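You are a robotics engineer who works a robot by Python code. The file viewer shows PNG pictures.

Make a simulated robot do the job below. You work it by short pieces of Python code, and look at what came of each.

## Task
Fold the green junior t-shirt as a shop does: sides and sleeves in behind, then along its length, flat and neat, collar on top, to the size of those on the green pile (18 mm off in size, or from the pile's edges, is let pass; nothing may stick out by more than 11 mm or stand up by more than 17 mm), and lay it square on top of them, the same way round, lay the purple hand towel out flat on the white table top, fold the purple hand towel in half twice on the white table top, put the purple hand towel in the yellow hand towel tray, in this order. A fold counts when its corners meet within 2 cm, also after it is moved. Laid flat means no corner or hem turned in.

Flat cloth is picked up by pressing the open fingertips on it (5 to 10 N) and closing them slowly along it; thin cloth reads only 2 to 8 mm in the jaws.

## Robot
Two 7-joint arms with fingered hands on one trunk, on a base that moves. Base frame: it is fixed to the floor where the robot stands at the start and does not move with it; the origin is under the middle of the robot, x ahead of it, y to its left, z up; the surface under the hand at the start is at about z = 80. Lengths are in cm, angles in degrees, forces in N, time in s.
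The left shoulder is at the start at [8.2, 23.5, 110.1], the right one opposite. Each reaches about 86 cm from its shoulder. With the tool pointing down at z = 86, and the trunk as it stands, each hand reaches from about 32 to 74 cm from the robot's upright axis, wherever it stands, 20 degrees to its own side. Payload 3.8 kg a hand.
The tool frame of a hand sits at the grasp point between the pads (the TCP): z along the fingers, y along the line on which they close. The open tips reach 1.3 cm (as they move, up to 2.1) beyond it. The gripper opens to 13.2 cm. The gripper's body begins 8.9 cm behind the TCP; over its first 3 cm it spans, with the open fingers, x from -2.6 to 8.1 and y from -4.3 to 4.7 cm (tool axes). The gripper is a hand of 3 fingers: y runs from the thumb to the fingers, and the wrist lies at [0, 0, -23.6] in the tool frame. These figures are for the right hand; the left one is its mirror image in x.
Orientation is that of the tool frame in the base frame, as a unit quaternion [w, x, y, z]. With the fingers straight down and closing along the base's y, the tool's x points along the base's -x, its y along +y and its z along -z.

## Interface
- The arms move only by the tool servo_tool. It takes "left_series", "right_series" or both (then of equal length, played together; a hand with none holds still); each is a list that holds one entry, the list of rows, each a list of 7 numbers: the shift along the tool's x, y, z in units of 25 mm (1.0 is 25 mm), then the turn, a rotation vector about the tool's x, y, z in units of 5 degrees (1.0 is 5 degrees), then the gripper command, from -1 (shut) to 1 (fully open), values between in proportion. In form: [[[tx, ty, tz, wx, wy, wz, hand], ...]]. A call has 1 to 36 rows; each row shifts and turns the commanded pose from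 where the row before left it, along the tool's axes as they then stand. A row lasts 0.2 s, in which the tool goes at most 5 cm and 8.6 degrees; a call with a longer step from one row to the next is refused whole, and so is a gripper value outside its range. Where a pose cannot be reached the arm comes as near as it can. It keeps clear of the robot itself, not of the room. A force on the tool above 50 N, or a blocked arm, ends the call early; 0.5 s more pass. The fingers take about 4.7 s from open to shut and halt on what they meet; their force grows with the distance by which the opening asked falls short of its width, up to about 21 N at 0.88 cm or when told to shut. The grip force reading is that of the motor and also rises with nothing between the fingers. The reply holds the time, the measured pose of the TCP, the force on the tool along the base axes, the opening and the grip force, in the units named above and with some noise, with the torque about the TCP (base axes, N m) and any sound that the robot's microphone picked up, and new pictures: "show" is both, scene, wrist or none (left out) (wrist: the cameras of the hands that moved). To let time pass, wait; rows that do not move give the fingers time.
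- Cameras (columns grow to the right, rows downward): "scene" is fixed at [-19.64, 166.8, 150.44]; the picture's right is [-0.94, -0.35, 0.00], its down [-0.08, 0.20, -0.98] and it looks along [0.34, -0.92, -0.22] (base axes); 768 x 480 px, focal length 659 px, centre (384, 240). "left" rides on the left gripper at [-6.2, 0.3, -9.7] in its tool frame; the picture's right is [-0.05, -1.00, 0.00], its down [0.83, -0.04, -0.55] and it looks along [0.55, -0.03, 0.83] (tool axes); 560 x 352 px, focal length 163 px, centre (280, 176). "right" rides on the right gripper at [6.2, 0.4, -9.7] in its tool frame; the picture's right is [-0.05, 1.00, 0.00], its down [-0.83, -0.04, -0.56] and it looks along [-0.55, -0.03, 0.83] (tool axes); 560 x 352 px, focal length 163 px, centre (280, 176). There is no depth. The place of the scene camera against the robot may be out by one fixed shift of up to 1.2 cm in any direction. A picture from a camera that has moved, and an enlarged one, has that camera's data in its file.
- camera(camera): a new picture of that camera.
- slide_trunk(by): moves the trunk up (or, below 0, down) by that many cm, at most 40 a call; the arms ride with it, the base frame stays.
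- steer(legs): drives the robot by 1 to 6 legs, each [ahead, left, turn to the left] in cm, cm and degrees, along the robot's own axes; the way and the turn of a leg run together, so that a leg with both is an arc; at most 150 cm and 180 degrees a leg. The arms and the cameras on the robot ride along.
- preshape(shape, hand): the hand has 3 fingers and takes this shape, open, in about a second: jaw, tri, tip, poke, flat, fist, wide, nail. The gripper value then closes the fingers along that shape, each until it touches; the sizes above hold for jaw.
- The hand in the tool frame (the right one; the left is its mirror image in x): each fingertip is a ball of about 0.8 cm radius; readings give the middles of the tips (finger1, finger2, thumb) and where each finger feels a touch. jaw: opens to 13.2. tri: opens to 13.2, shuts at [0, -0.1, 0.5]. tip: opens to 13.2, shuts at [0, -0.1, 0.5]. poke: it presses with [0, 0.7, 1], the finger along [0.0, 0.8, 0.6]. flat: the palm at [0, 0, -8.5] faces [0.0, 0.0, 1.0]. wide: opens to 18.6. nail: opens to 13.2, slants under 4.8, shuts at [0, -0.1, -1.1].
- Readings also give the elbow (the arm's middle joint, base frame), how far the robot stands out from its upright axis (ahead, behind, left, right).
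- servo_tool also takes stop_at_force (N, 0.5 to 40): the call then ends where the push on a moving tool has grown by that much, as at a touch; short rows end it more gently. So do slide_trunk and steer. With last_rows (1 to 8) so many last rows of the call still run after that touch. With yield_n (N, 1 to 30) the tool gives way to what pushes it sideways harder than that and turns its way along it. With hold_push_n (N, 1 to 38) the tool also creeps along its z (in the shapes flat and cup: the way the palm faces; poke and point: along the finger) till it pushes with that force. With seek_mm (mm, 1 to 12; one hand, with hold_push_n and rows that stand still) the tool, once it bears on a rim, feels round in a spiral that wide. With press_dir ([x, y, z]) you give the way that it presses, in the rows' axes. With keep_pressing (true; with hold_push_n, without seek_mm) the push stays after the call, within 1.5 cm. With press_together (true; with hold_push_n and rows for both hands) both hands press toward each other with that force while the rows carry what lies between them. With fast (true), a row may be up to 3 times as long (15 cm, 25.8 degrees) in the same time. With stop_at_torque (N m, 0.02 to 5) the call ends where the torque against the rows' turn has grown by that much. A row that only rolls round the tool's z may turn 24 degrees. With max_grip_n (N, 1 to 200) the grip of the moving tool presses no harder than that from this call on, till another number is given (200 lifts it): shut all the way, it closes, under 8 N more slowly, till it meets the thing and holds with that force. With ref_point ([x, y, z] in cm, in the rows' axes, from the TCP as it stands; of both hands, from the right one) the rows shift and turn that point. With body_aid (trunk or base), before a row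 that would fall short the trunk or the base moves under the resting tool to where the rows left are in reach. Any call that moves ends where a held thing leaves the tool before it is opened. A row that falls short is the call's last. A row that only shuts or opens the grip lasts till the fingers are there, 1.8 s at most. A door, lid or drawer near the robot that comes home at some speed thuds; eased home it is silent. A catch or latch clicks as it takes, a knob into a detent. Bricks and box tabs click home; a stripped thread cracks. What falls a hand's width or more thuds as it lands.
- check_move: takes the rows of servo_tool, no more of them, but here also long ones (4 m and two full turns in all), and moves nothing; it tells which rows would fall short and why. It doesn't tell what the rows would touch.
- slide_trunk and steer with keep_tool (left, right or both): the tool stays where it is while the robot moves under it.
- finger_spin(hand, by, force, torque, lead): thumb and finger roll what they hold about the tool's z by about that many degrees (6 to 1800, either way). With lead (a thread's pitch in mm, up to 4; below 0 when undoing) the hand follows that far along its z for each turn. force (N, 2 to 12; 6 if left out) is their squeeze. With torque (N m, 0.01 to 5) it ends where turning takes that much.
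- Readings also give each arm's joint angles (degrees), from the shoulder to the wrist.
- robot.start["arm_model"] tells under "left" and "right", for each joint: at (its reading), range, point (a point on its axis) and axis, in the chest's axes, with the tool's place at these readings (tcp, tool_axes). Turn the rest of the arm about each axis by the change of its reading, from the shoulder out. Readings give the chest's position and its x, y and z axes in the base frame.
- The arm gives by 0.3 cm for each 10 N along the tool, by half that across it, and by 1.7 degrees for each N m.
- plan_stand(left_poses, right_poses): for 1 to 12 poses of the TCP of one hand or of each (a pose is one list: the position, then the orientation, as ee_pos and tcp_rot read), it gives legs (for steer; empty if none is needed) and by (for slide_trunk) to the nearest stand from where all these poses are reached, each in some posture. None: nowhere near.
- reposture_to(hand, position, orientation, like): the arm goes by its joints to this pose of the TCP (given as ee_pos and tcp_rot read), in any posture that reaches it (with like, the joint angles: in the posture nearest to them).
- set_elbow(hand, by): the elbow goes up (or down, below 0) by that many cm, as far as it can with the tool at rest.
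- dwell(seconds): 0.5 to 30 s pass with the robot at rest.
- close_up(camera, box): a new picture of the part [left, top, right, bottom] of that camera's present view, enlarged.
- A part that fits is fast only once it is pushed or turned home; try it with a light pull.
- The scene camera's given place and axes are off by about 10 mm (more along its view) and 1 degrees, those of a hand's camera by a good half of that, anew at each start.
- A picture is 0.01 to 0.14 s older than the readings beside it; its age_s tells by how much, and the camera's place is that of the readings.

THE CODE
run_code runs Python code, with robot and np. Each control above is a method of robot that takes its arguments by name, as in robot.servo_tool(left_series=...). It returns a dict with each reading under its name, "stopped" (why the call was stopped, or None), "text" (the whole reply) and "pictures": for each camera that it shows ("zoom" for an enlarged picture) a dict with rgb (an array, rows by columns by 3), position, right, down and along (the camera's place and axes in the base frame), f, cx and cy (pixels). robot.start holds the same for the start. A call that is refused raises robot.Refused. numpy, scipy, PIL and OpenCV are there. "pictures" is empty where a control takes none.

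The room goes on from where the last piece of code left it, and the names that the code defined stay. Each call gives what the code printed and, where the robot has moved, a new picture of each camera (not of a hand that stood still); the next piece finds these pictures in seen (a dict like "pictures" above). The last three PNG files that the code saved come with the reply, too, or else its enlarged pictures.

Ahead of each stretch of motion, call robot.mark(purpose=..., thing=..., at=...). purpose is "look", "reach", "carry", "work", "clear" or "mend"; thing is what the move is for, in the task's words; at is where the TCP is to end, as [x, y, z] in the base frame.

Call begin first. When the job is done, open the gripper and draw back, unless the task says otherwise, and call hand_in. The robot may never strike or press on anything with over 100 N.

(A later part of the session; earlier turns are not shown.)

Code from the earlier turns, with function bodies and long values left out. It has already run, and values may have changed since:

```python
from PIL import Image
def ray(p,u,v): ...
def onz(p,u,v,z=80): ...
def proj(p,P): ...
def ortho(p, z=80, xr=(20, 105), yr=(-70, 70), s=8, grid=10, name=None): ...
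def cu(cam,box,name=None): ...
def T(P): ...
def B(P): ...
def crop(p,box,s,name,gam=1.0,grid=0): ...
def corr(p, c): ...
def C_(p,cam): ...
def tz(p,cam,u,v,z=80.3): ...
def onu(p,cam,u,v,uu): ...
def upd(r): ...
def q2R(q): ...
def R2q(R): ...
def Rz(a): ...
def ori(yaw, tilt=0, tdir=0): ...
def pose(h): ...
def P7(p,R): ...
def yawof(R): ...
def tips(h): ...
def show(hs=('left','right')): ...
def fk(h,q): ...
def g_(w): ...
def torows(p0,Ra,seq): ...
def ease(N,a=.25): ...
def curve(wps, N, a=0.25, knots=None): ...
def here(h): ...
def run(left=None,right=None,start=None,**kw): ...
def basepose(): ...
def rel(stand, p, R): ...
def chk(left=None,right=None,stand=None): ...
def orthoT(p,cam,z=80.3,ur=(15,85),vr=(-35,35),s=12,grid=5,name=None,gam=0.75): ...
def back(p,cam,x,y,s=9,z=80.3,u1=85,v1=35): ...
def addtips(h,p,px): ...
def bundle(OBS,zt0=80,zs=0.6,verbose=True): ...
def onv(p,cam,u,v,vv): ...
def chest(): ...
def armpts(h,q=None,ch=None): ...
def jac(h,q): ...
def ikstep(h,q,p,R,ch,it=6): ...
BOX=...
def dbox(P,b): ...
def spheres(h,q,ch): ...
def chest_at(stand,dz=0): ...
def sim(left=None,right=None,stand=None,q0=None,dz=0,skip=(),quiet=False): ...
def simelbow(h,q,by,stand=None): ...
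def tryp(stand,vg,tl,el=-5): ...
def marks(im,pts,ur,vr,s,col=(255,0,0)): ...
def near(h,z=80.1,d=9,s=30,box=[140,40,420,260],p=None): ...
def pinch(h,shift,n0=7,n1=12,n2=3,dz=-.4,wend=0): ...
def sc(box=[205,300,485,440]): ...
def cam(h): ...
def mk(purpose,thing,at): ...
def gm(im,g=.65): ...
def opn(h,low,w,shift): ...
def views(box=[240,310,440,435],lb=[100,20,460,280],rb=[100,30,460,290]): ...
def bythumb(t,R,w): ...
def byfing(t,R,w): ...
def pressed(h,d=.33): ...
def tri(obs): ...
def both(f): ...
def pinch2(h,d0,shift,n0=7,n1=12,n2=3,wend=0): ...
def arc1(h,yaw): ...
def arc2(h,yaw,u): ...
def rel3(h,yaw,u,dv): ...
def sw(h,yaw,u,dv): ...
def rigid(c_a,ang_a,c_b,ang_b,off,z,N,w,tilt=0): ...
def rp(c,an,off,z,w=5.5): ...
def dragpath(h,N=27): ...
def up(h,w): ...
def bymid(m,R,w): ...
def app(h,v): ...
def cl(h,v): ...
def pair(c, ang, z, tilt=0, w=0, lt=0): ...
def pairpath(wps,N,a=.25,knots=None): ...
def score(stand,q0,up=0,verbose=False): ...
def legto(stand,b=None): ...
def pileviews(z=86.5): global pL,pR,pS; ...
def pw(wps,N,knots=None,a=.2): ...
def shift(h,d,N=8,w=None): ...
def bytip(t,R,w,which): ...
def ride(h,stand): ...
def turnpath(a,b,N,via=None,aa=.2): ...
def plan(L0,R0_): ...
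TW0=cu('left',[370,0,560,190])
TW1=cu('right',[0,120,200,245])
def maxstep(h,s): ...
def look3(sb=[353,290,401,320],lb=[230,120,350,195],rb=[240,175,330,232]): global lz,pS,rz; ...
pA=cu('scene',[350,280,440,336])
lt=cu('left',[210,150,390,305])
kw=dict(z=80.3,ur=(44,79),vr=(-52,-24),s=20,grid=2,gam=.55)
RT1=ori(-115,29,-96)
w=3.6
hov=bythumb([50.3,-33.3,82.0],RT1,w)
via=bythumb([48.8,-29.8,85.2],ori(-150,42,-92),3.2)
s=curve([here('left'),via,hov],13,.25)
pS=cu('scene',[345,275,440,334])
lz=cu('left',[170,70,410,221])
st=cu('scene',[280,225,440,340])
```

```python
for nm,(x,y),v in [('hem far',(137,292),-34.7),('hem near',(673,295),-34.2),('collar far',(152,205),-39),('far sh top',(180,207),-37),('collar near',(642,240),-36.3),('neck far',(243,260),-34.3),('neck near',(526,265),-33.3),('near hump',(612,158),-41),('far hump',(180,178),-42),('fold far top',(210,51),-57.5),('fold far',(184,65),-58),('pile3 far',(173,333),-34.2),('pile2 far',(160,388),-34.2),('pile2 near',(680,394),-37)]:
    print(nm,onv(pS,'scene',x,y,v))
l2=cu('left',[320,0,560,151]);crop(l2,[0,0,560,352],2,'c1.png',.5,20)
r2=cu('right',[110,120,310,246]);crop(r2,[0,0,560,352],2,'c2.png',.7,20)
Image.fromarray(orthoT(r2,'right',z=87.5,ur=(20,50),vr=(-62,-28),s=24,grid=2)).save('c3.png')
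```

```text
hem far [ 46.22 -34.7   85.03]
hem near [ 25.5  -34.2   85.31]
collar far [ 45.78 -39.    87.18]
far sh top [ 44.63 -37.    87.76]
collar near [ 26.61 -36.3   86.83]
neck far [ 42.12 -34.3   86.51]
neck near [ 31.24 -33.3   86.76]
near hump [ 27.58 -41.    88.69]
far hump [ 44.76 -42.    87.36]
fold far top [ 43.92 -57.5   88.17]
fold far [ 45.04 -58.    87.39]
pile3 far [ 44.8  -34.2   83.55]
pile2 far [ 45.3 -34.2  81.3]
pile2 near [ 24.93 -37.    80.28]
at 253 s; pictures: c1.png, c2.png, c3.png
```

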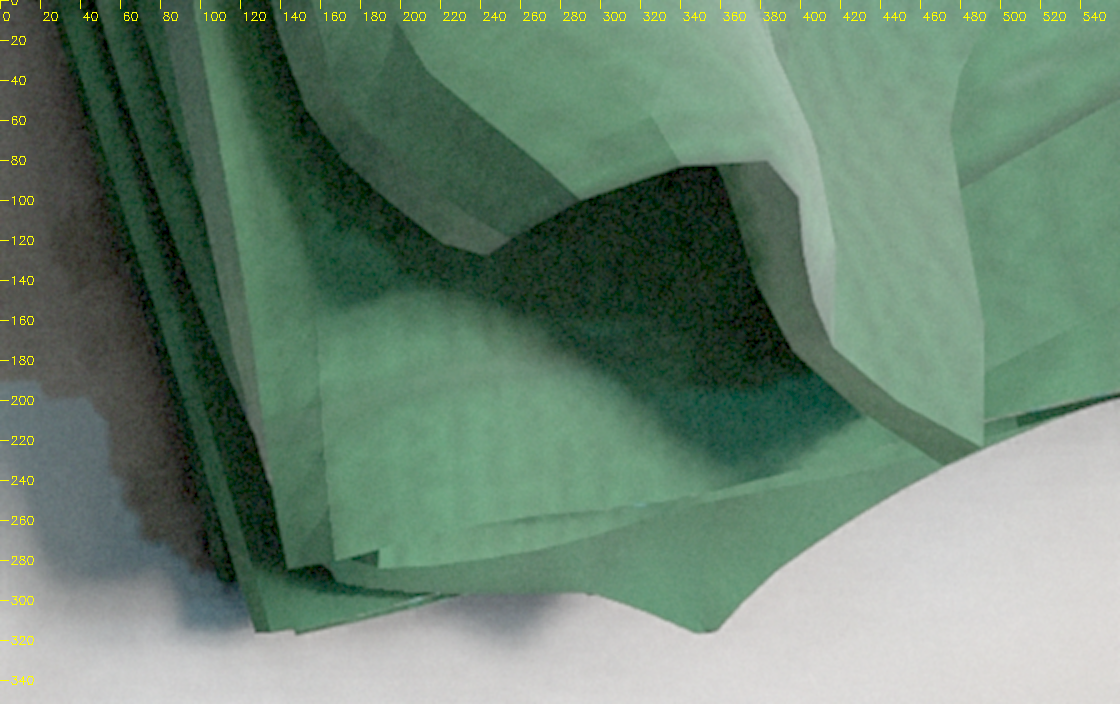

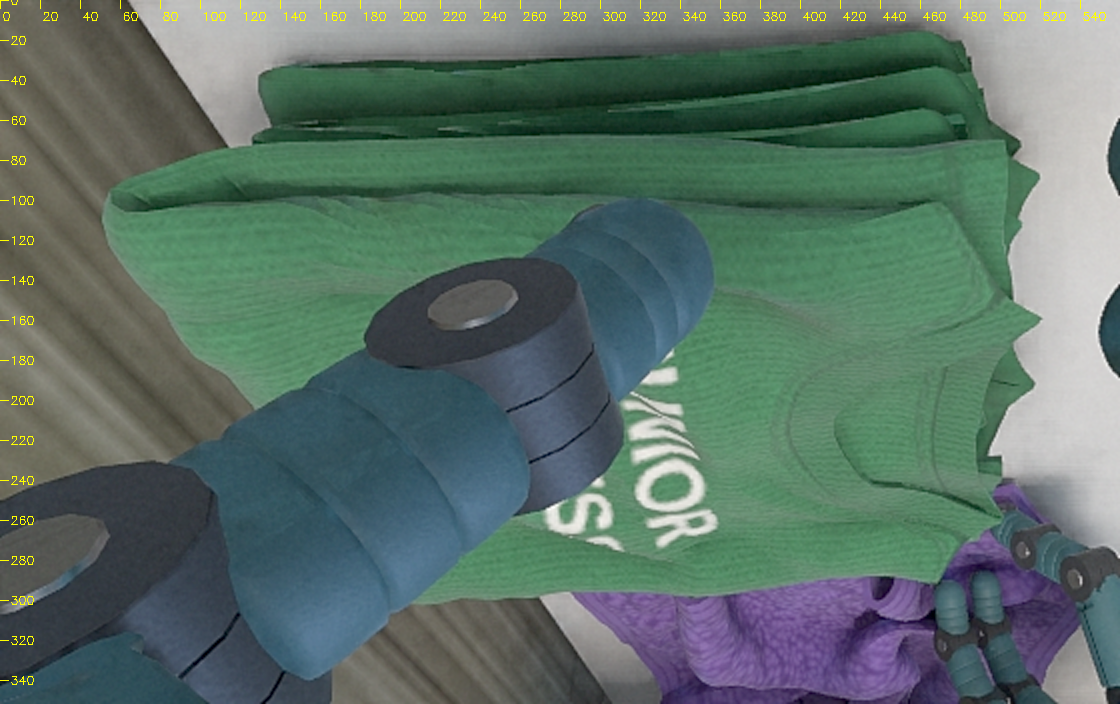

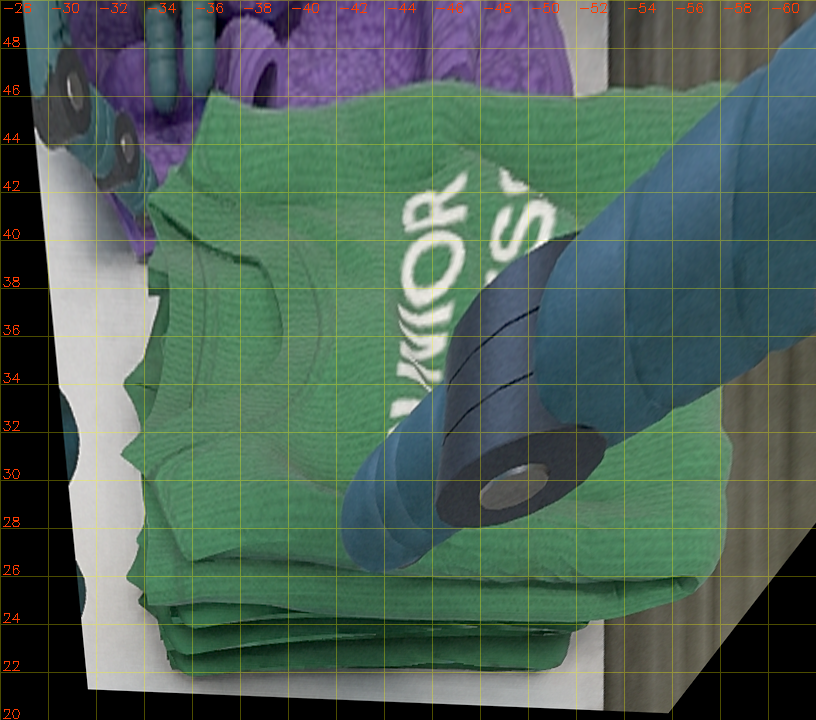

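```python
print(T(C_(r2,'right')['position']))
print('hem corner',tri([('right',r2,502,71),('scene',pS,668,302)]))
print('shoulder corner',tri([('right',r2,469,101),('scene',pS,642,240)]))
print('neck',tri([('right',r2,520,159),('scene',pS,526,265)]))
for nm,pts,zs in [('hem edge',[(400,73),(300,70),(200,70),(120,73),(90,81),(57,94)],(85.3,85.8)),('collar edge',[(400,107),(300,101),(200,99),(120,101),(70,105),(52,105)],(86.5,87,87.5))]:
    for x,y in pts:print(nm,[tz(r2,'right',x,y,z)[:2] for z in zs])
for y in (30,60,100):print(y,[onv(pA,'scene',641,y,v) for v in(-57,-52)])
r3=cu('right',[122,135,192,179]);crop(r3,[0,0,560,352],2,'c1.png',.7,20)
p3=cu('scene',[400,280,440,312]);crop(p3,[0,0,768,480],1.5,'c2.png',.5,40)
```

```text
[ 12.13 -35.36 106.55]
hem corner (array([ 25.96, -33.99,  85.28]), [0.32, 0.32])
shoulder corner (array([ 26.76, -35.87,  87.07]), [0.16, 0.15])
neck (array([ 31.35, -33.  ,  86.97]), [0.15, 0.15])
hem edge [array([ 26.2 , -39.68]), array([ 25.87, -39.58])]
hem edge [array([ 25.77, -45.1 ]), array([ 25.45, -44.87])]
hem edge [array([ 25.53, -50.5 ]), array([ 25.22, -50.15])]
hem edge [array([ 25.53, -54.91]), array([ 25.22, -54.45])]
hem edge [array([ 25.97, -56.84]), array([ 25.64, -56.34])]
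hem edge [array([ 26.75, -59.22]), array([ 26.4 , -58.66])]
collar edge [array([ 27.63, -39.77]), array([ 27.24, -39.66]), array([ 26.86, -39.55])]
collar edge [array([ 26.97, -45.15]), array([ 26.6 , -44.91]), array([ 26.23, -44.66])]
collar edge [array([ 26.59, -50.49]), array([ 26.23, -50.11]), array([ 25.87, -49.73])]
collar edge [array([ 26.53, -54.83]), array([ 26.17, -54.34]), array([ 25.81, -53.86])]
collar edge [array([ 26.67, -57.67]), array([ 26.31, -57.11]), array([ 25.95, -56.56])]
collar edge [array([ 26.63, -58.63]), array([ 26.27, -58.05]), array([ 25.9 , -57.47])]
30 [array([ 25.21, -57.  ,  87.7 ]), array([ 25.54, -52.  ,  89.16])]
60 [array([ 25.18, -57.  ,  86.44]), array([ 25.51, -52.  ,  87.92])]
100 [array([ 25.14, -57.  ,  84.75]), array([ 25.47, -52.  ,  86.27])]
at 253 s; pictures: c1.png, c2.png
```

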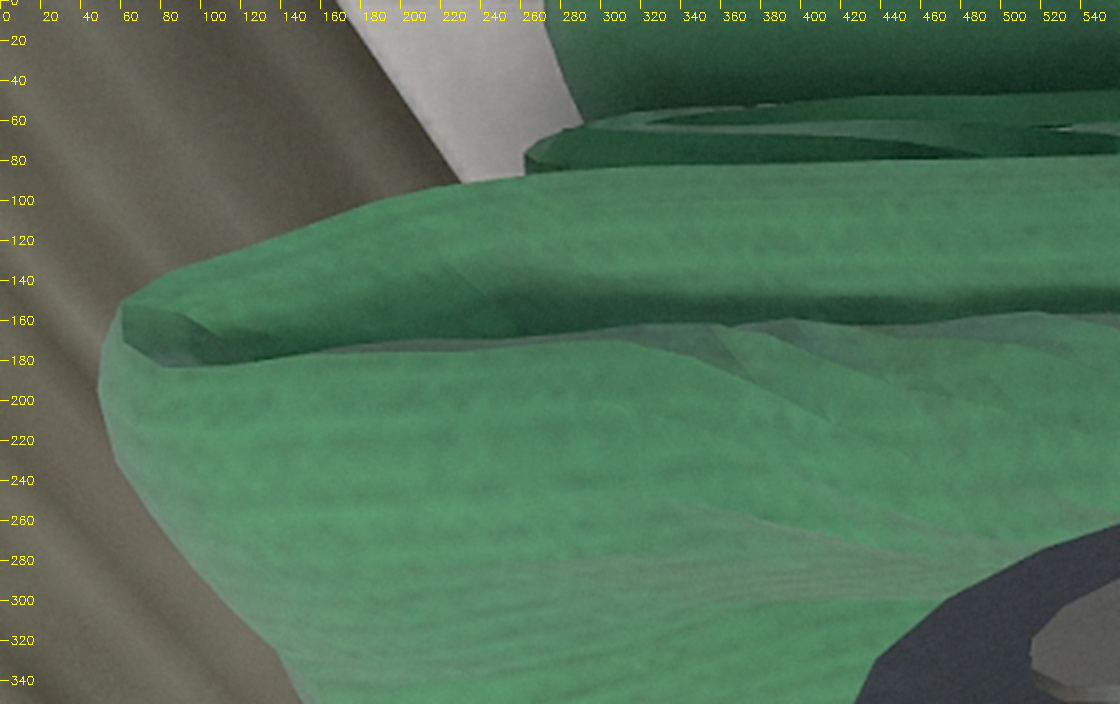

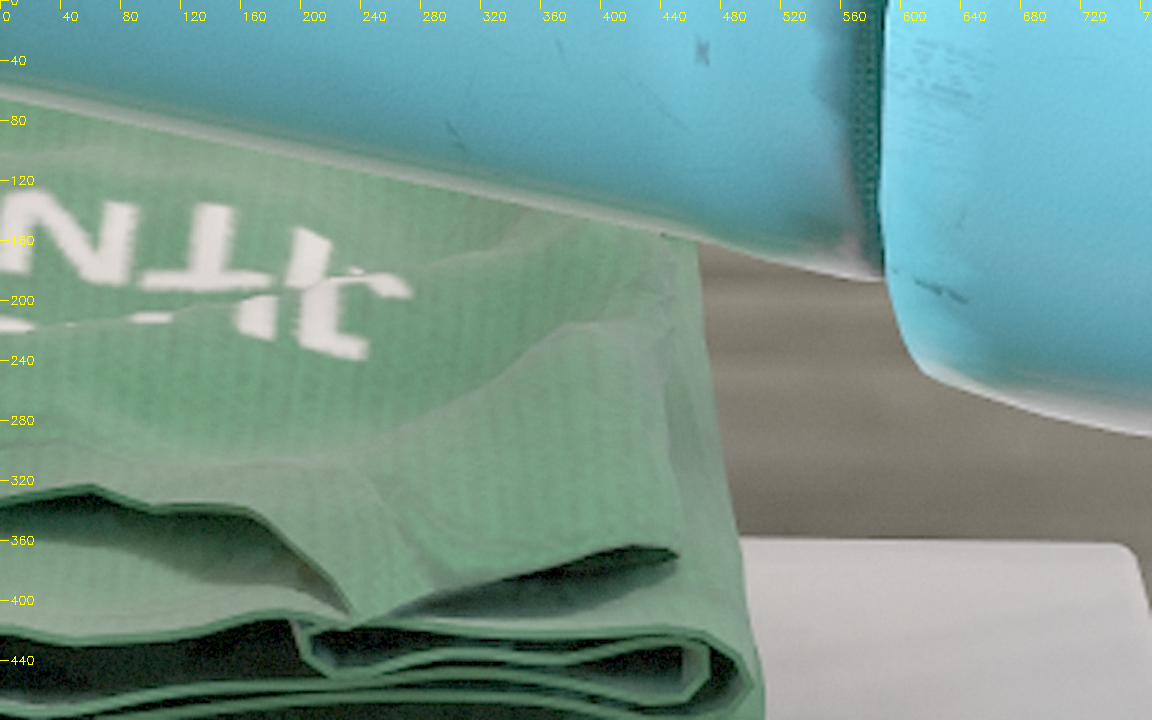

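```python
p,R,w=here('left')
jd=R[:,1].copy();jd[2]=0;jd/=np.linalg.norm(jd)
s=pinch2('left',[.15,-.05,-.6],jd*1.2,n0=6,n1=12,n2=3)
pd=[float(x) for x in R.T@np.array([0,0,-1.])]
mk('reach','purple hand towel',s[-1][0])
r=run(left=s,hold_push_n=7,press_dir=pd);print(r['text'][:400]);show();print(tips('left'))
lz=cu('left',[190,90,370,203]);crop(lz,[0,0,560,352],2,'c2.png',.6,20)
st=cu('scene',[305,290,369,340]);crop(st,[0,0,768,480],1.5,'c3.png',.5,40)
```

```text
left err [-0.    0.03 -0.71] ang 0.3
time_s: 257.2
left_ee_pos: [62.55, -14.04, 81.45]
left_tcp_rot: [0.221, 0.716, 0.651, -0.118]
left_contact_force: [-1.3, 0.8, 8.2]
left_mean force: [-1.19, 0.6, 8.03]
left_ft_torque: [0.15, -0.1, -0.03]
left_width: 0.43
left_gripper_force: 21.2
left_shape: jaw
left_fingertips: [[-1.18, 0.1, 0.08], [1.23, 0.79, 0.24], [0.01, -0.47, 0.16]]
left_joint angles: [111.4, 39.4, -97.1, 59.8, -64.9, 44.0, -
t 257.2 stopped None base [-2.28  6.32] -38.1 chest [  0.62   3.98 109.74]
left [ 53.98 -34.59  81.45] yaw -113.1 z [-0.05 -0.48 -0.87] w 0.43 gf 21.2 F [-0.95  1.2   8.2 ] 
   J [111.4, 39.4, -97.1, 59.8, -64.9, 44.0, -131.2] elb [ 47.45   4.31 110.79] tips [[-1.18, 0.1, 0.08], [1.23, 0.79, 0.24], [0.01, -0.47, 0.16]]
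right [ 18.94 -35.94  98.98] yaw 0.3 z [ 0.18  0.   -0.98] w 4.4 gf 0.0 F [-0.19  0.07 -0.1 ] 
   J [138.7, 87.0, -97.6, 126.5, -70.9, 74.7, 116.6] elb [-12.95 -46.69 124.3 ] tips [[1.22, 2.98, 0.54], [-1.23, 3.07, 0.49], [-0.03, -3.16, 0.46]]
[[ 53.57 -35.59  81.94]
 [ 55.19 -34.04  80.81]
 [ 53.55 -34.47  81.23]]
at 257 s; pictures: scene, left, c2.png, c3.png
```

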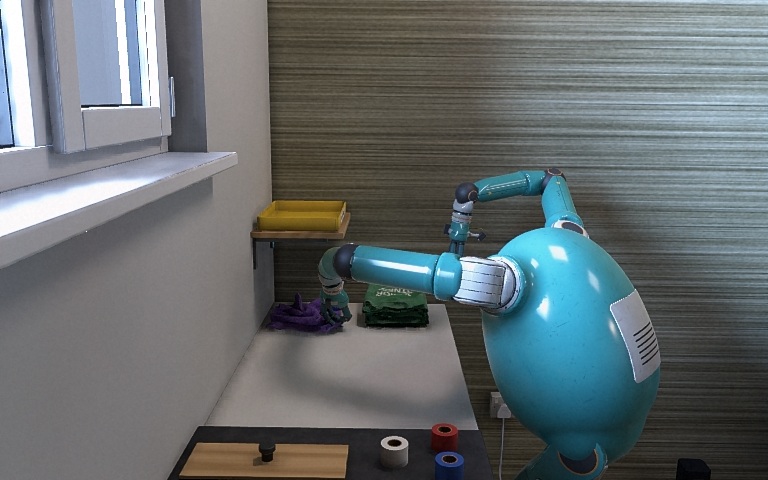

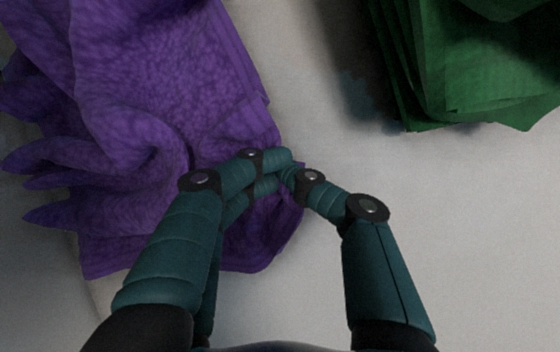

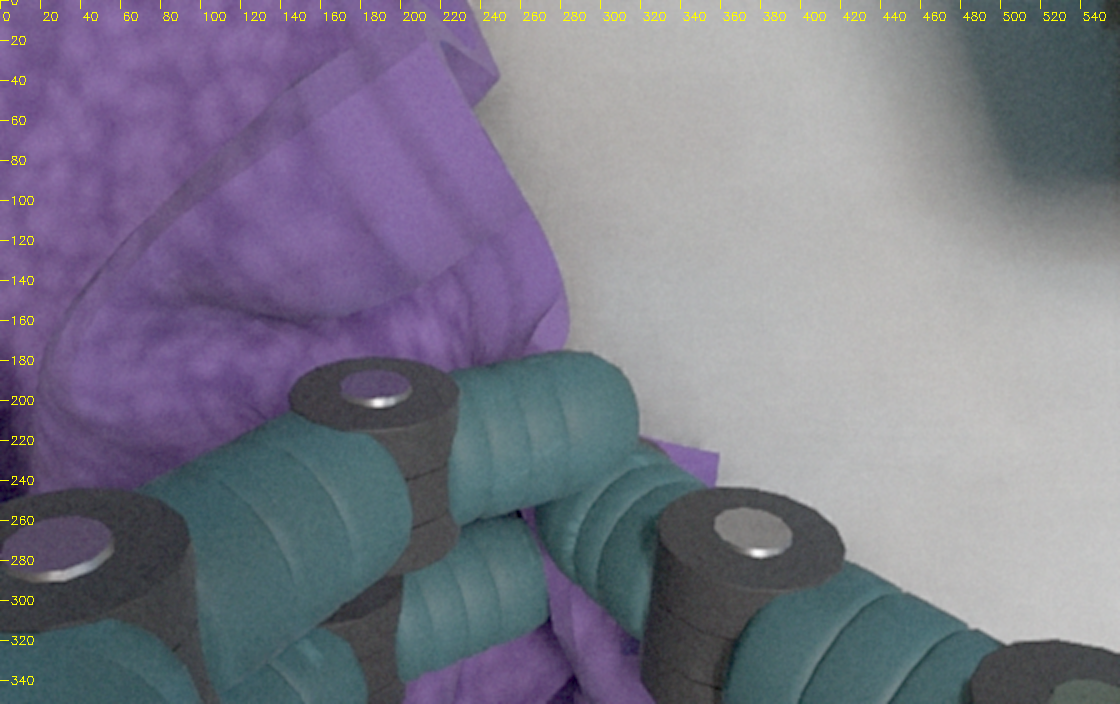

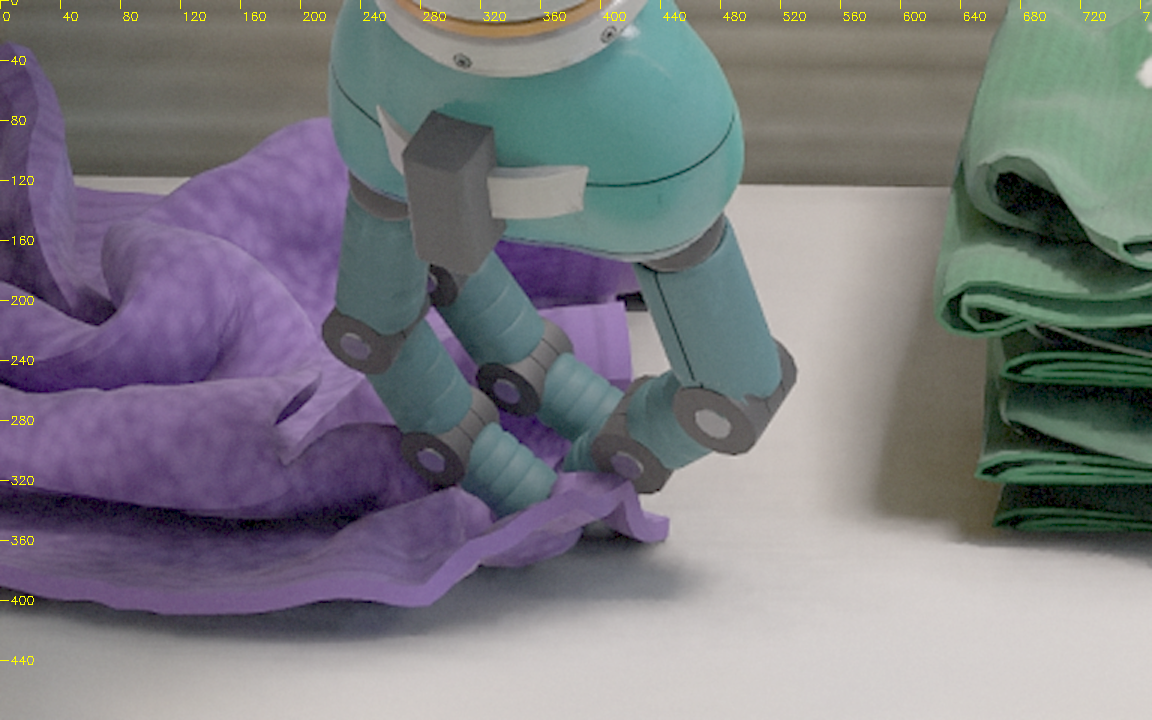

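```python
p,R,_=pressed('left',.25)
wp=[(p,R,0),(p+[.3,2.5,1.8],R,0),(np.array([57,-20,84.5]),ori(-115,24,-96),0),(np.array([57,-9,85.]),ori(-118,12,-96),0)]
s=curve(wp,18,.25)
sim(left=s);c=chk(left=s)
mk('carry','purple hand towel',wp[-1][0])
r=run(left=s,start={'left':(p,R)});show()
st=cu('scene',[240,255,440,380]);crop(st,[0,0,768,480],1.5,'c3.png',.5,40)
```

```text
left ikerr 0.0 q [ 120.   75. -107.   97.  -72.   56. -130.] elb [ 49.99  22.86 118.61] {'shelf': (4.1, 2, 'fore'), 'bracket': (4.0, 1, 'fore'), 'pile': (5.2, 0, 'cam')} 
    qmin [ 111.   40. -107.   60.  -72.   43. -131.] qmax [ 120.   75.  -97.   97.  -65.   56. -128.]
  arm-arm (33.1, 3, 'cam', 'palm')
every row is in reach
left fingertips at the last pose, as now bent (base frame): [[56.5, 9.8, 84.7], [57.6, 12.0, 84.1], [56.1, 11.0, 84.5]]
left err [-0.07 -0.06 -0.16] ang 0.6
t 261.2 stopped None base [-2.29  6.32] -38.1 chest [  0.64   3.94 109.82]
left [56.93 -9.06 84.84] yaw -117.1 z [-0.03 -0.21 -0.98] w 0.35 gf 21.1 F [ 0.12 -0.26  0.1 ] 
   J [119.5, 75.0, -106.2, 97.1, -72.0, 56.5, -129.1] elb [ 50.1   22.74 118.51] tips [[-1.18, 0.1, 0.08], [1.21, 0.81, 0.42], [0.01, -0.47, 0.16]]
right [ 18.99 -36.    98.96] yaw 0.3 z [ 0.17  0.   -0.98] w 4.4 gf 0.2 F [-0.48 -0.15 -0.1 ] 
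   J [138.5, 87.0, -97.7, 126.5, -71.0, 74.5, 116.6] elb [-12.95 -46.68 124.39] tips [[1.22, 2.98, 0.54], [-1.23, 3.07, 0.49], [-0.03, -3.16, 0.46]]
at 261 s; pictures: scene, left, c3.png
```

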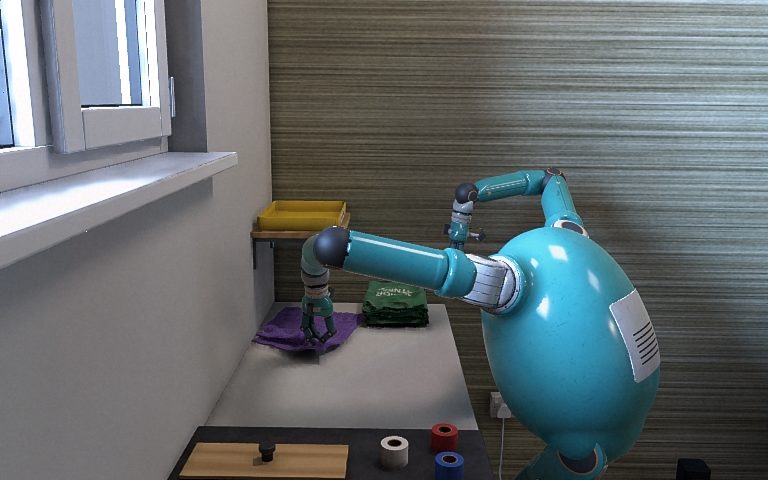

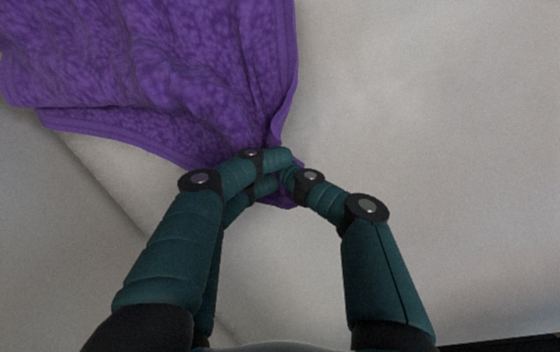

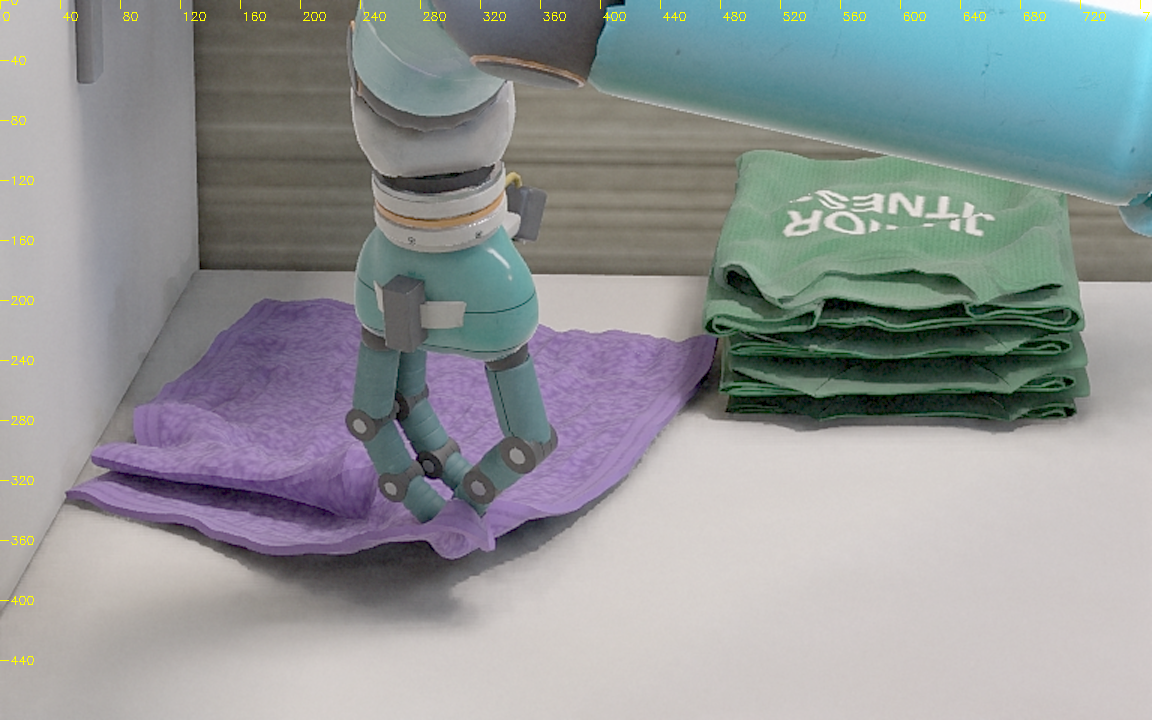

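```python
S2=(-10,-1,0)
print(ride('left',S2)[0],ride('right',S2)[0])
mk('carry','purple hand towel',ride('left',S2)[0])
r=upd(robot.steer(legs=[legto(S2)]));print(r['stopped']);show()
st=cu('scene',[205,270,485,445]);crop(st,[0,0,768,480],1.5,'c1.png',.6,40)
pL,pR=cam('left'),cam('right')
kw=dict(z=80.2,ur=(18,78),vr=(-40,32),s=8,grid=5,gam=.6)
Image.fromarray(np.hstack([orthoT(st,'scene',**kw),orthoT(pR,'right',**kw)])).save('c2.png')
```

```text
[46.08 23.43 84.84] [ 32.86 -21.17  98.96]
None
t 263.5 stopped None base [-9.5  -1.02] -1.0 chest [ -6.39  -1.23 109.82]
left [46.23 22.51 84.82] yaw -79.8 z [ 0.1  -0.18 -0.98] w 0.14 gf 21.3 F [ 0.19 -0.07  0.1 ] 
   J [119.5, 75.1, -106.2, 97.1, -72.0, 56.5, -129.1] elb [ 21.53  43.69 118.49] tips [[-1.24, 0.13, 0.13], [1.24, 0.73, 0.42], [-0.02, -0.42, 0.07]]
right [ 32.37 -21.92  98.95] yaw 37.5 z [ 0.14  0.11 -0.98] w 4.4 gf 0.0 F [-0.22 -0.03  0.1 ] 
   J [138.5, 87.0, -97.7, 126.5, -71.0, 74.5, 116.6] elb [ 13.38 -49.76 124.39] tips [[1.22, 2.98, 0.54], [-1.23, 3.07, 0.49], [-0.03, -3.16, 0.46]]
at 264 s; pictures: scene, right, left, c1.png, c2.png
```

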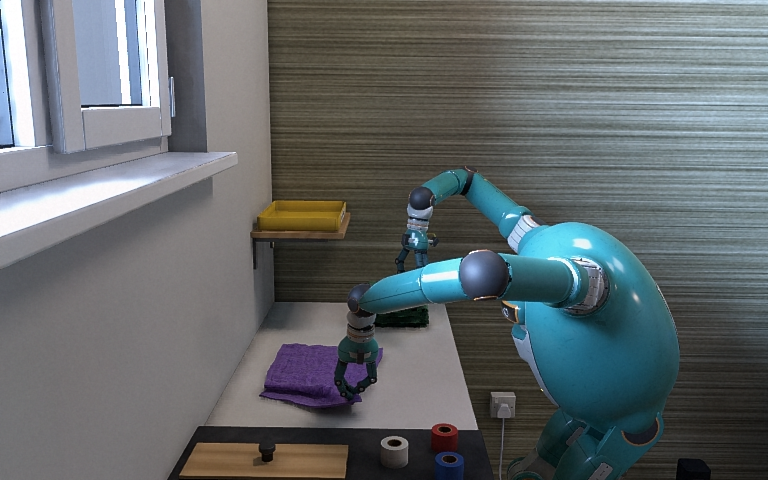

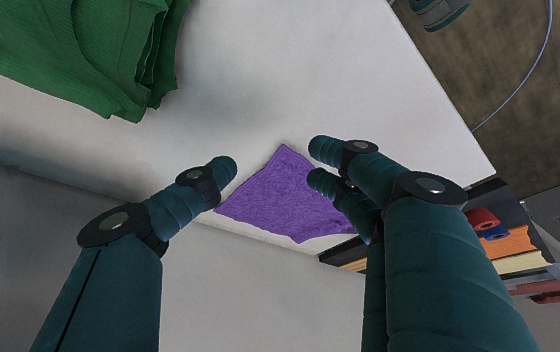

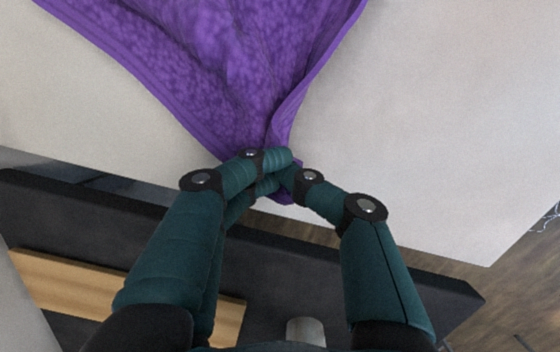

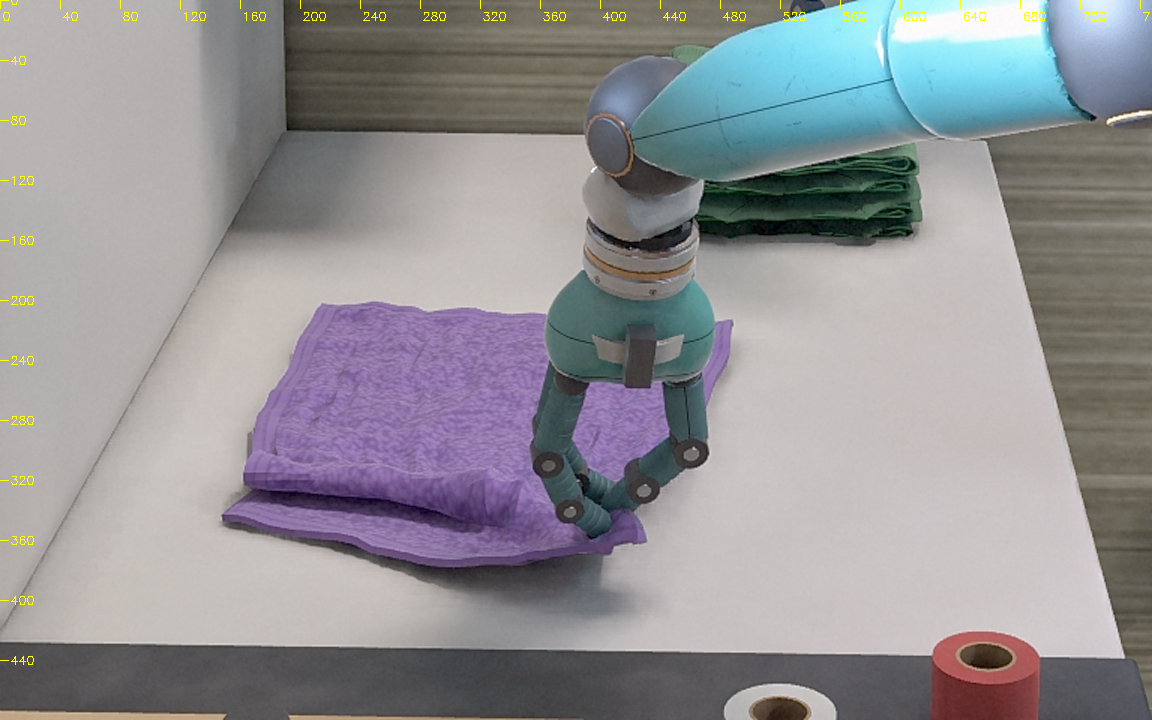

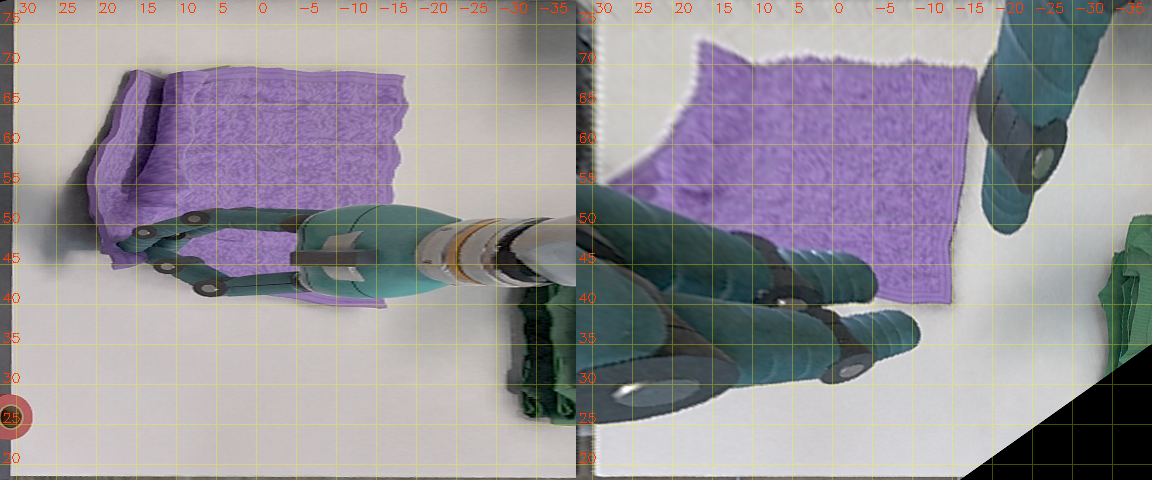

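```python
rz=cu('right',[220,110,360,198]);crop(rz,[0,0,560,352],2,'c3.png',.6,20)
w=2.6
RR=ori(92,0,0)
hov=(np.array([40.1+.6+w/2+.8,-12.4,82.6]),RR,w)
s=curve([here('right'),(np.array([40,-15,90.]),ori(75,3,0),3),hov],13,.25)
print(maxstep('right',s));sim(right=s)
mk('reach','purple hand towel',hov[0])
r=run(right=s);show()
Image.fromarray(near('right',z=80.0)).save('c1.png')
st=cu('scene',[330,320,410,370]);crop(st,[0,0,768,480],1.2,'c2.png',.6,40)
```

```text
(np.float64(2.4342546164954753), np.float64(6.064670673440506))
right ikerr 0.0 q [ 119.   51. -100.   93.  -79.   69.   61.] elb [ 27.64 -36.02 116.56] {} 
    qmin [ 119.   51. -100.   93.  -79.   69.   61.] qmax [138.  86. -98. 126. -71.  74. 116.]
  arm-arm (24.7, 12, 'cam', 'wrist')
right err [-0.07 -0.07  0.03] ang 0.1
t 266.5 stopped None base [-9.52 -1.04] -1.0 chest [ -6.47  -1.31 109.84]
left [46.21 22.48 84.85] yaw -79.8 z [ 0.1  -0.18 -0.98] w 0.14 gf 21.2 F [ 0.25 -0.2   0.3 ] 
   J [119.4, 75.0, -106.2, 97.0, -72.0, 56.5, -129.1] elb [ 21.5   43.57 118.6 ] tips [[-1.24, 0.13, 0.13], [1.24, 0.73, 0.42], [-0.02, -0.42, 0.07]]
right [ 42.73 -12.47  82.63] yaw 92.0 z [-0.  0. -1.] w 2.78 gf 0.0 F [ 0.15 -0.16 -0.1 ] 
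   J [118.5, 51.0, -99.3, 93.5, -79.0, 69.0, 61.3] elb [ 27.59 -36.22 116.3 ] tips [[1.15, 2.03, 0.43], [-1.14, 2.03, 0.48], [0.09, -2.24, 0.4]]
at 266 s; pictures: scene, right, c3.png, c1.png, c2.png
```

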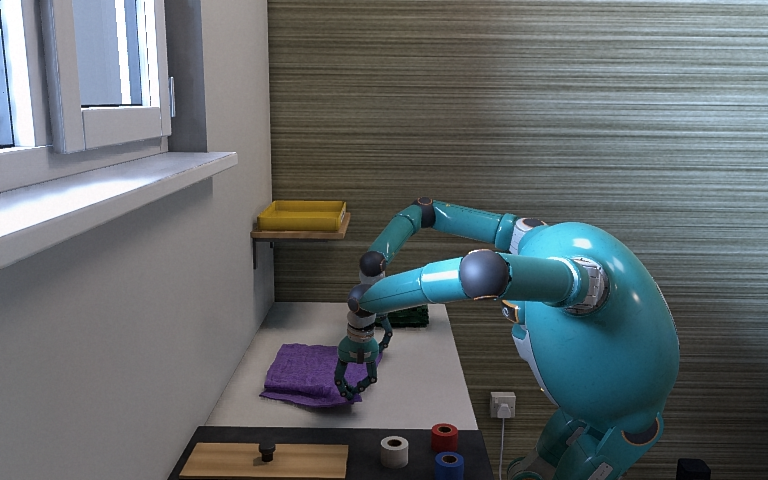

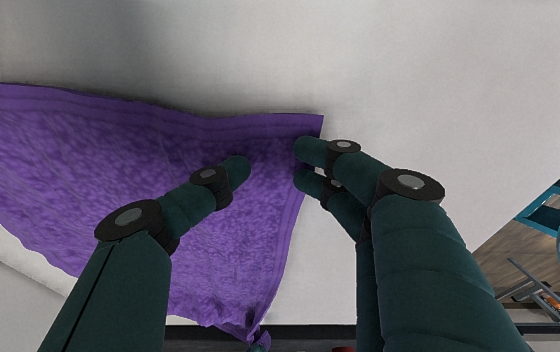

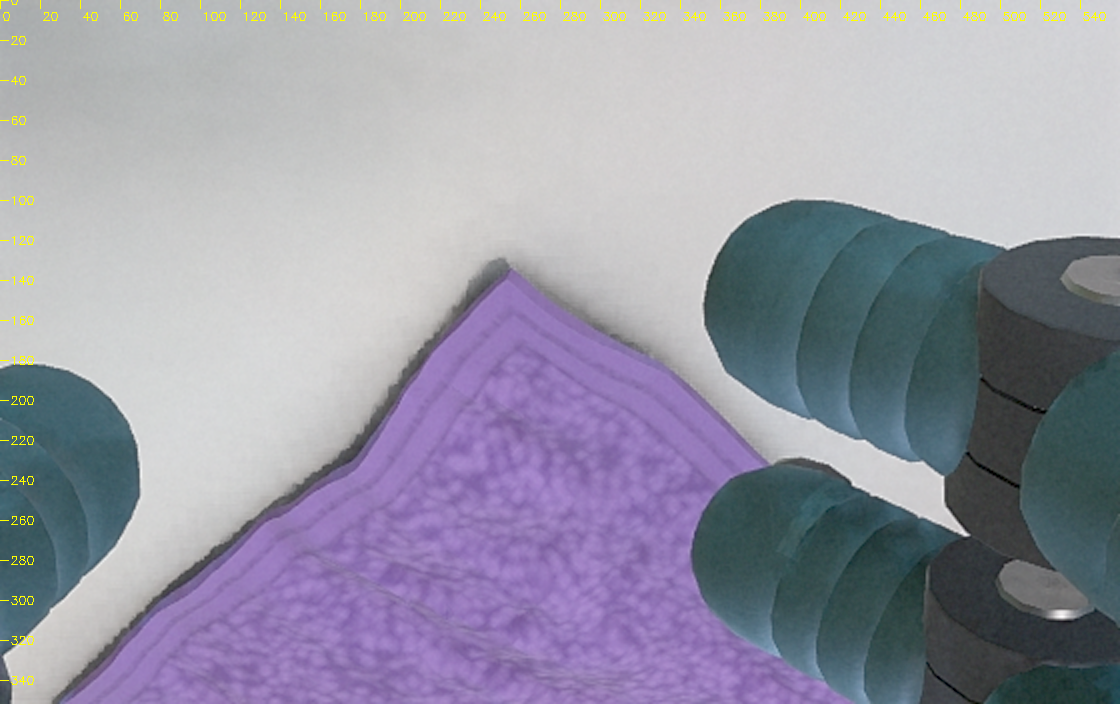

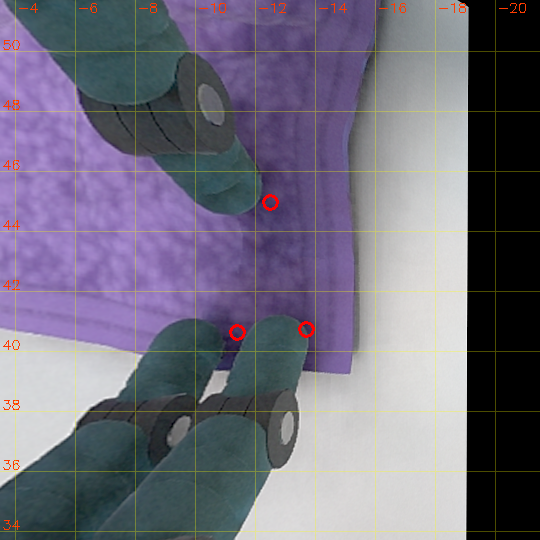

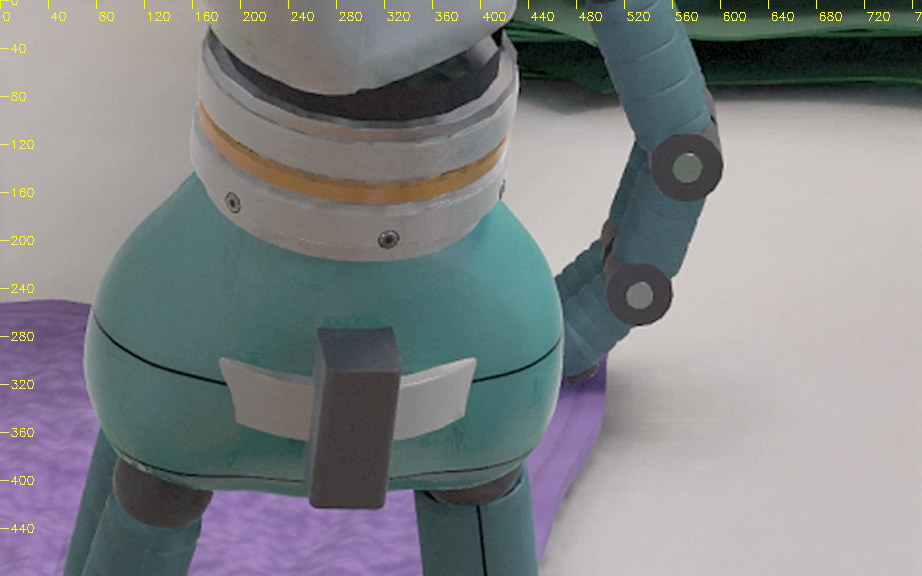

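```python
s=pinch2('right',[-.6,-.3,-1.0],[1.0,0,0],n0=6,n1=10,n2=3)
mk('reach','purple hand towel',s[-1][0])
r=run(right=s,hold_push_n=7);show();print(tips('right'))
rz=cu('right',[200,90,360,190]);crop(rz,[0,0,560,352],2,'c1.png',.6,20)
```

```text
right err [-0.06  0.11 -0.28] ang 0.1
t 270.4 stopped None base [-9.52 -1.04] -1.0 chest [ -6.52  -1.29 109.87]
left [46.17 22.49 84.87] yaw -79.8 z [ 0.1  -0.18 -0.98] w 0.14 gf 21.0 F [ 0.18 -0.38  0.3 ] 
   J [119.4, 75.0, -106.2, 97.0, -72.0, 56.5, -129.1] elb [ 21.5   43.57 118.6 ] tips [[-1.24, 0.13, 0.13], [1.24, 0.73, 0.42], [-0.02, -0.42, 0.07]]
right [ 43.07 -12.65  81.35] yaw 92.0 z [ 0.  0. -1.] w 0.85 gf 21.2 F [-2.13 -0.29  7.  ] 
   J [117.0, 50.4, -99.5, 92.2, -79.9, 68.1, 60.6] elb [ 27.7  -36.15 115.52] tips [[1.23, 0.78, 0.28], [-1.21, 0.71, 0.25], [-0.04, -0.75, 0.02]]
[[ 42.33 -13.91  81.07]
 [ 42.32 -11.47  81.1 ]
 [ 43.82 -12.59  81.33]]
at 270 s; pictures: scene, right, c1.png
```

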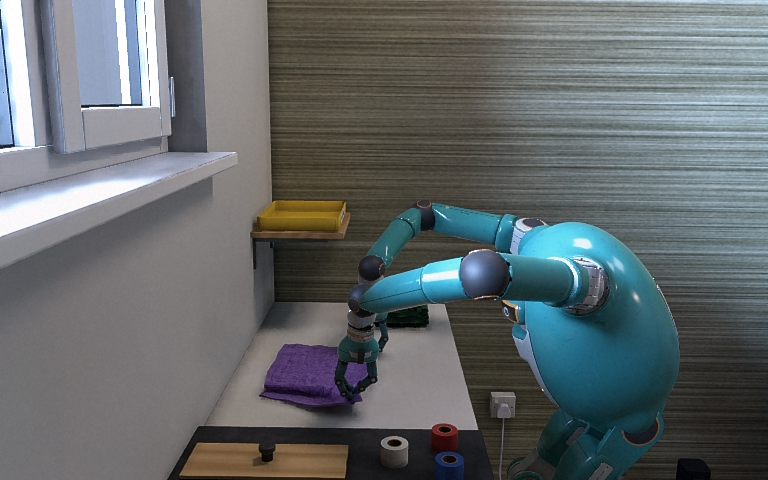

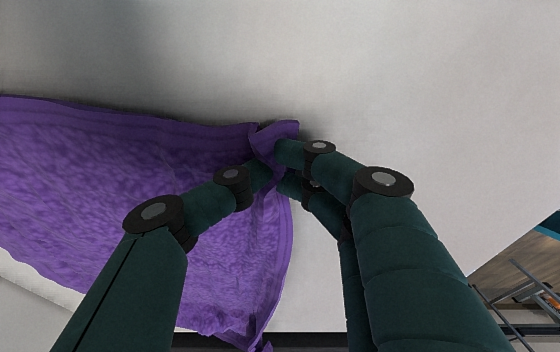

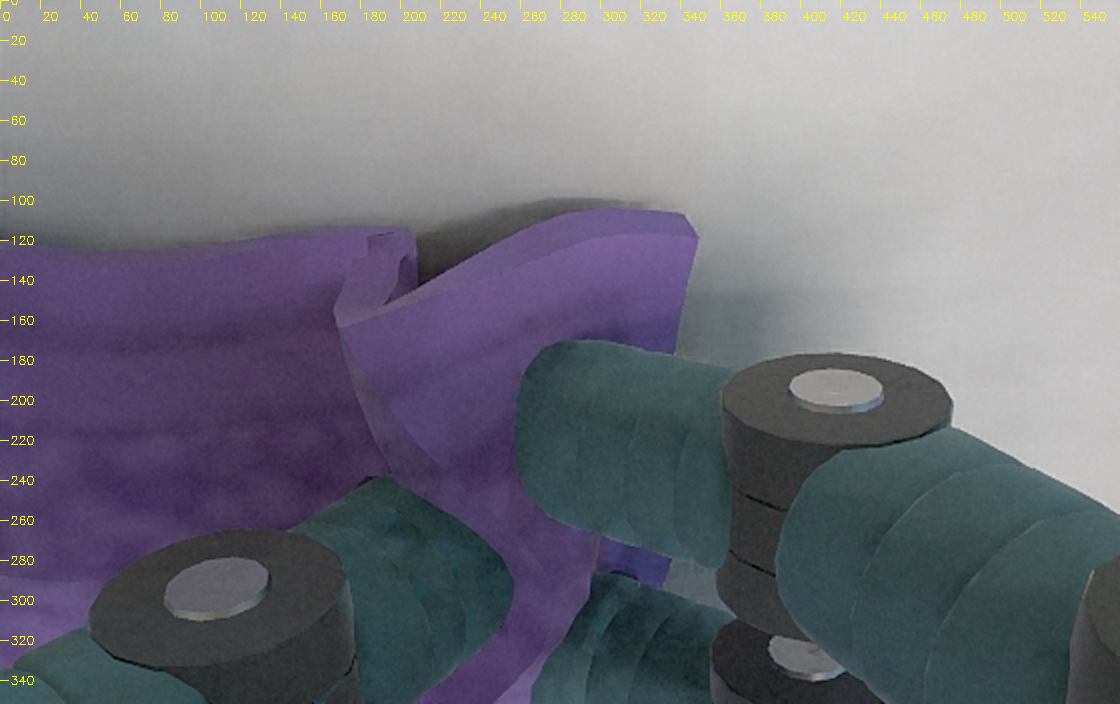

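```python
pr,Rr,_=pressed('right',.25);pl,Rl,_=here('left')
RLh=ori(-112,0,0);RRh=ori(90,0,0)
wl=[(pl,Rl,0),(np.array([48,22.6,91.]),ori(-92,6,-60),0),(np.array([53.5,23.2,109.]),RLh,0)]
wr=[(pr,Rr,0),(np.array([46.5,-12.7,90.]),Rr,0),(np.array([54.2,-12.3,109.]),RRh,0)]
sl=curve(wl,15,.25,knots=[0,9,29]);sr=curve(wr,15,.25,knots=[0,9,29])
print([round(float(np.linalg.norm(a[0]-b[0])),1) for a,b in zip(sl,sr)])
o=sim(left=sl,right=sr);c=chk(left=sl,right=sr)
RLe=ori(-130,0,0)
def laypath(L,Rr):
    wl=[L,(np.array([47,22.4,101.]),ori(-116),0),(np.array([33,21.2,87.5]),ori(-124),0),(np.array([24.0,20.5,82.0]),RLe,0)]
    wr=[Rr,(np.array([47.7,-13.3,101.]),RRh,0),(np.array([33.7,-14.7,87.5]),RRh,0),(np.array([24.75,-15.5,82.0]),RRh,0)]
    return curve(wl,22,.25,knots=[0,10,29,40]),curve(wr,22,.25,knots=[0,10,29,40])
sl2,sr2=laypath(sl[-1],sr[-1])
o2=sim(left=sl2,right=sr2,q0=o)
```

```text
[35.5, 35.4, 35.4, 35.4, 35.3, 35.4, 35.4, 35.4, 35.4, 35.5, 35.5, 35.5, 35.5, 35.5, 35.5]
left ikerr 0.0 q [ 130.   54.  -83.   48.  -76.  107. -172.] elb [ 26.62  32.45 123.34] {} 
    qmin [ 120.   54. -106.   48.  -76.   57. -172.] qmax [ 132.   75.  -83.   97.  -64.  107. -130.]
right ikerr 0.0 q [137.  30. -94.  27. -65. 105.  26.] elb [ 27.37 -22.23 123.93] {'shelf': (4.4, 9, 'cam'), 'tray': (5.7, 10, 'cam')} 
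    qmin [117.  30. -99.  27. -80.  68.  26.] qmax [137.  51. -92.  92. -65. 105.  60.]
  arm-arm (23.6, 14, 'cam', 'wrist')
left hand would fall short: row 14 (row 14: joint 7 at its end (1 is at the shoulder); short by 1.0 cm and 1.0 degrees; another posture of the arm reaches the last pose; with body_aid the robot looks for a place from which the rows are in reach)
left fingertips at the last pose, as now bent (base frame): [[42.5, 38.9, 108.8], [43.2, 41.3, 108.6], [42.0, 40.1, 108.9]]
right fingertips at the last pose, as now bent (base frame): [[54.9, 5.7, 108.4], [54.1, 8.0, 108.4], [55.9, 7.3, 108.6]]
left ikerr 0.0 q [  95.   84.  -79.  142.  -97.   76. -138.] elb [ 17.03  48.6  113.11] {} 
    qmin [  95.   55.  -82.   49.  -97.   76. -172.] qmax [ 130.   84.  -73.  142.  -76.  107. -138.]
right ikerr 0.0 q [ 123.   64. -107.  135.  -93.   63.   94.] elb [ 23.76 -42.07 119.33] {'shelf': (4.4, 5, 'cam'), 'tray': (5.6, 3, 'cam')} 
    qmin [ 123.   31. -107.   29.  -93.   63.   27.] qmax [137.  64. -94. 135. -64. 104.  94.]
  arm-arm (23.6, 0, 'cam', 'wrist')
at 270 s; pictures: scene
```

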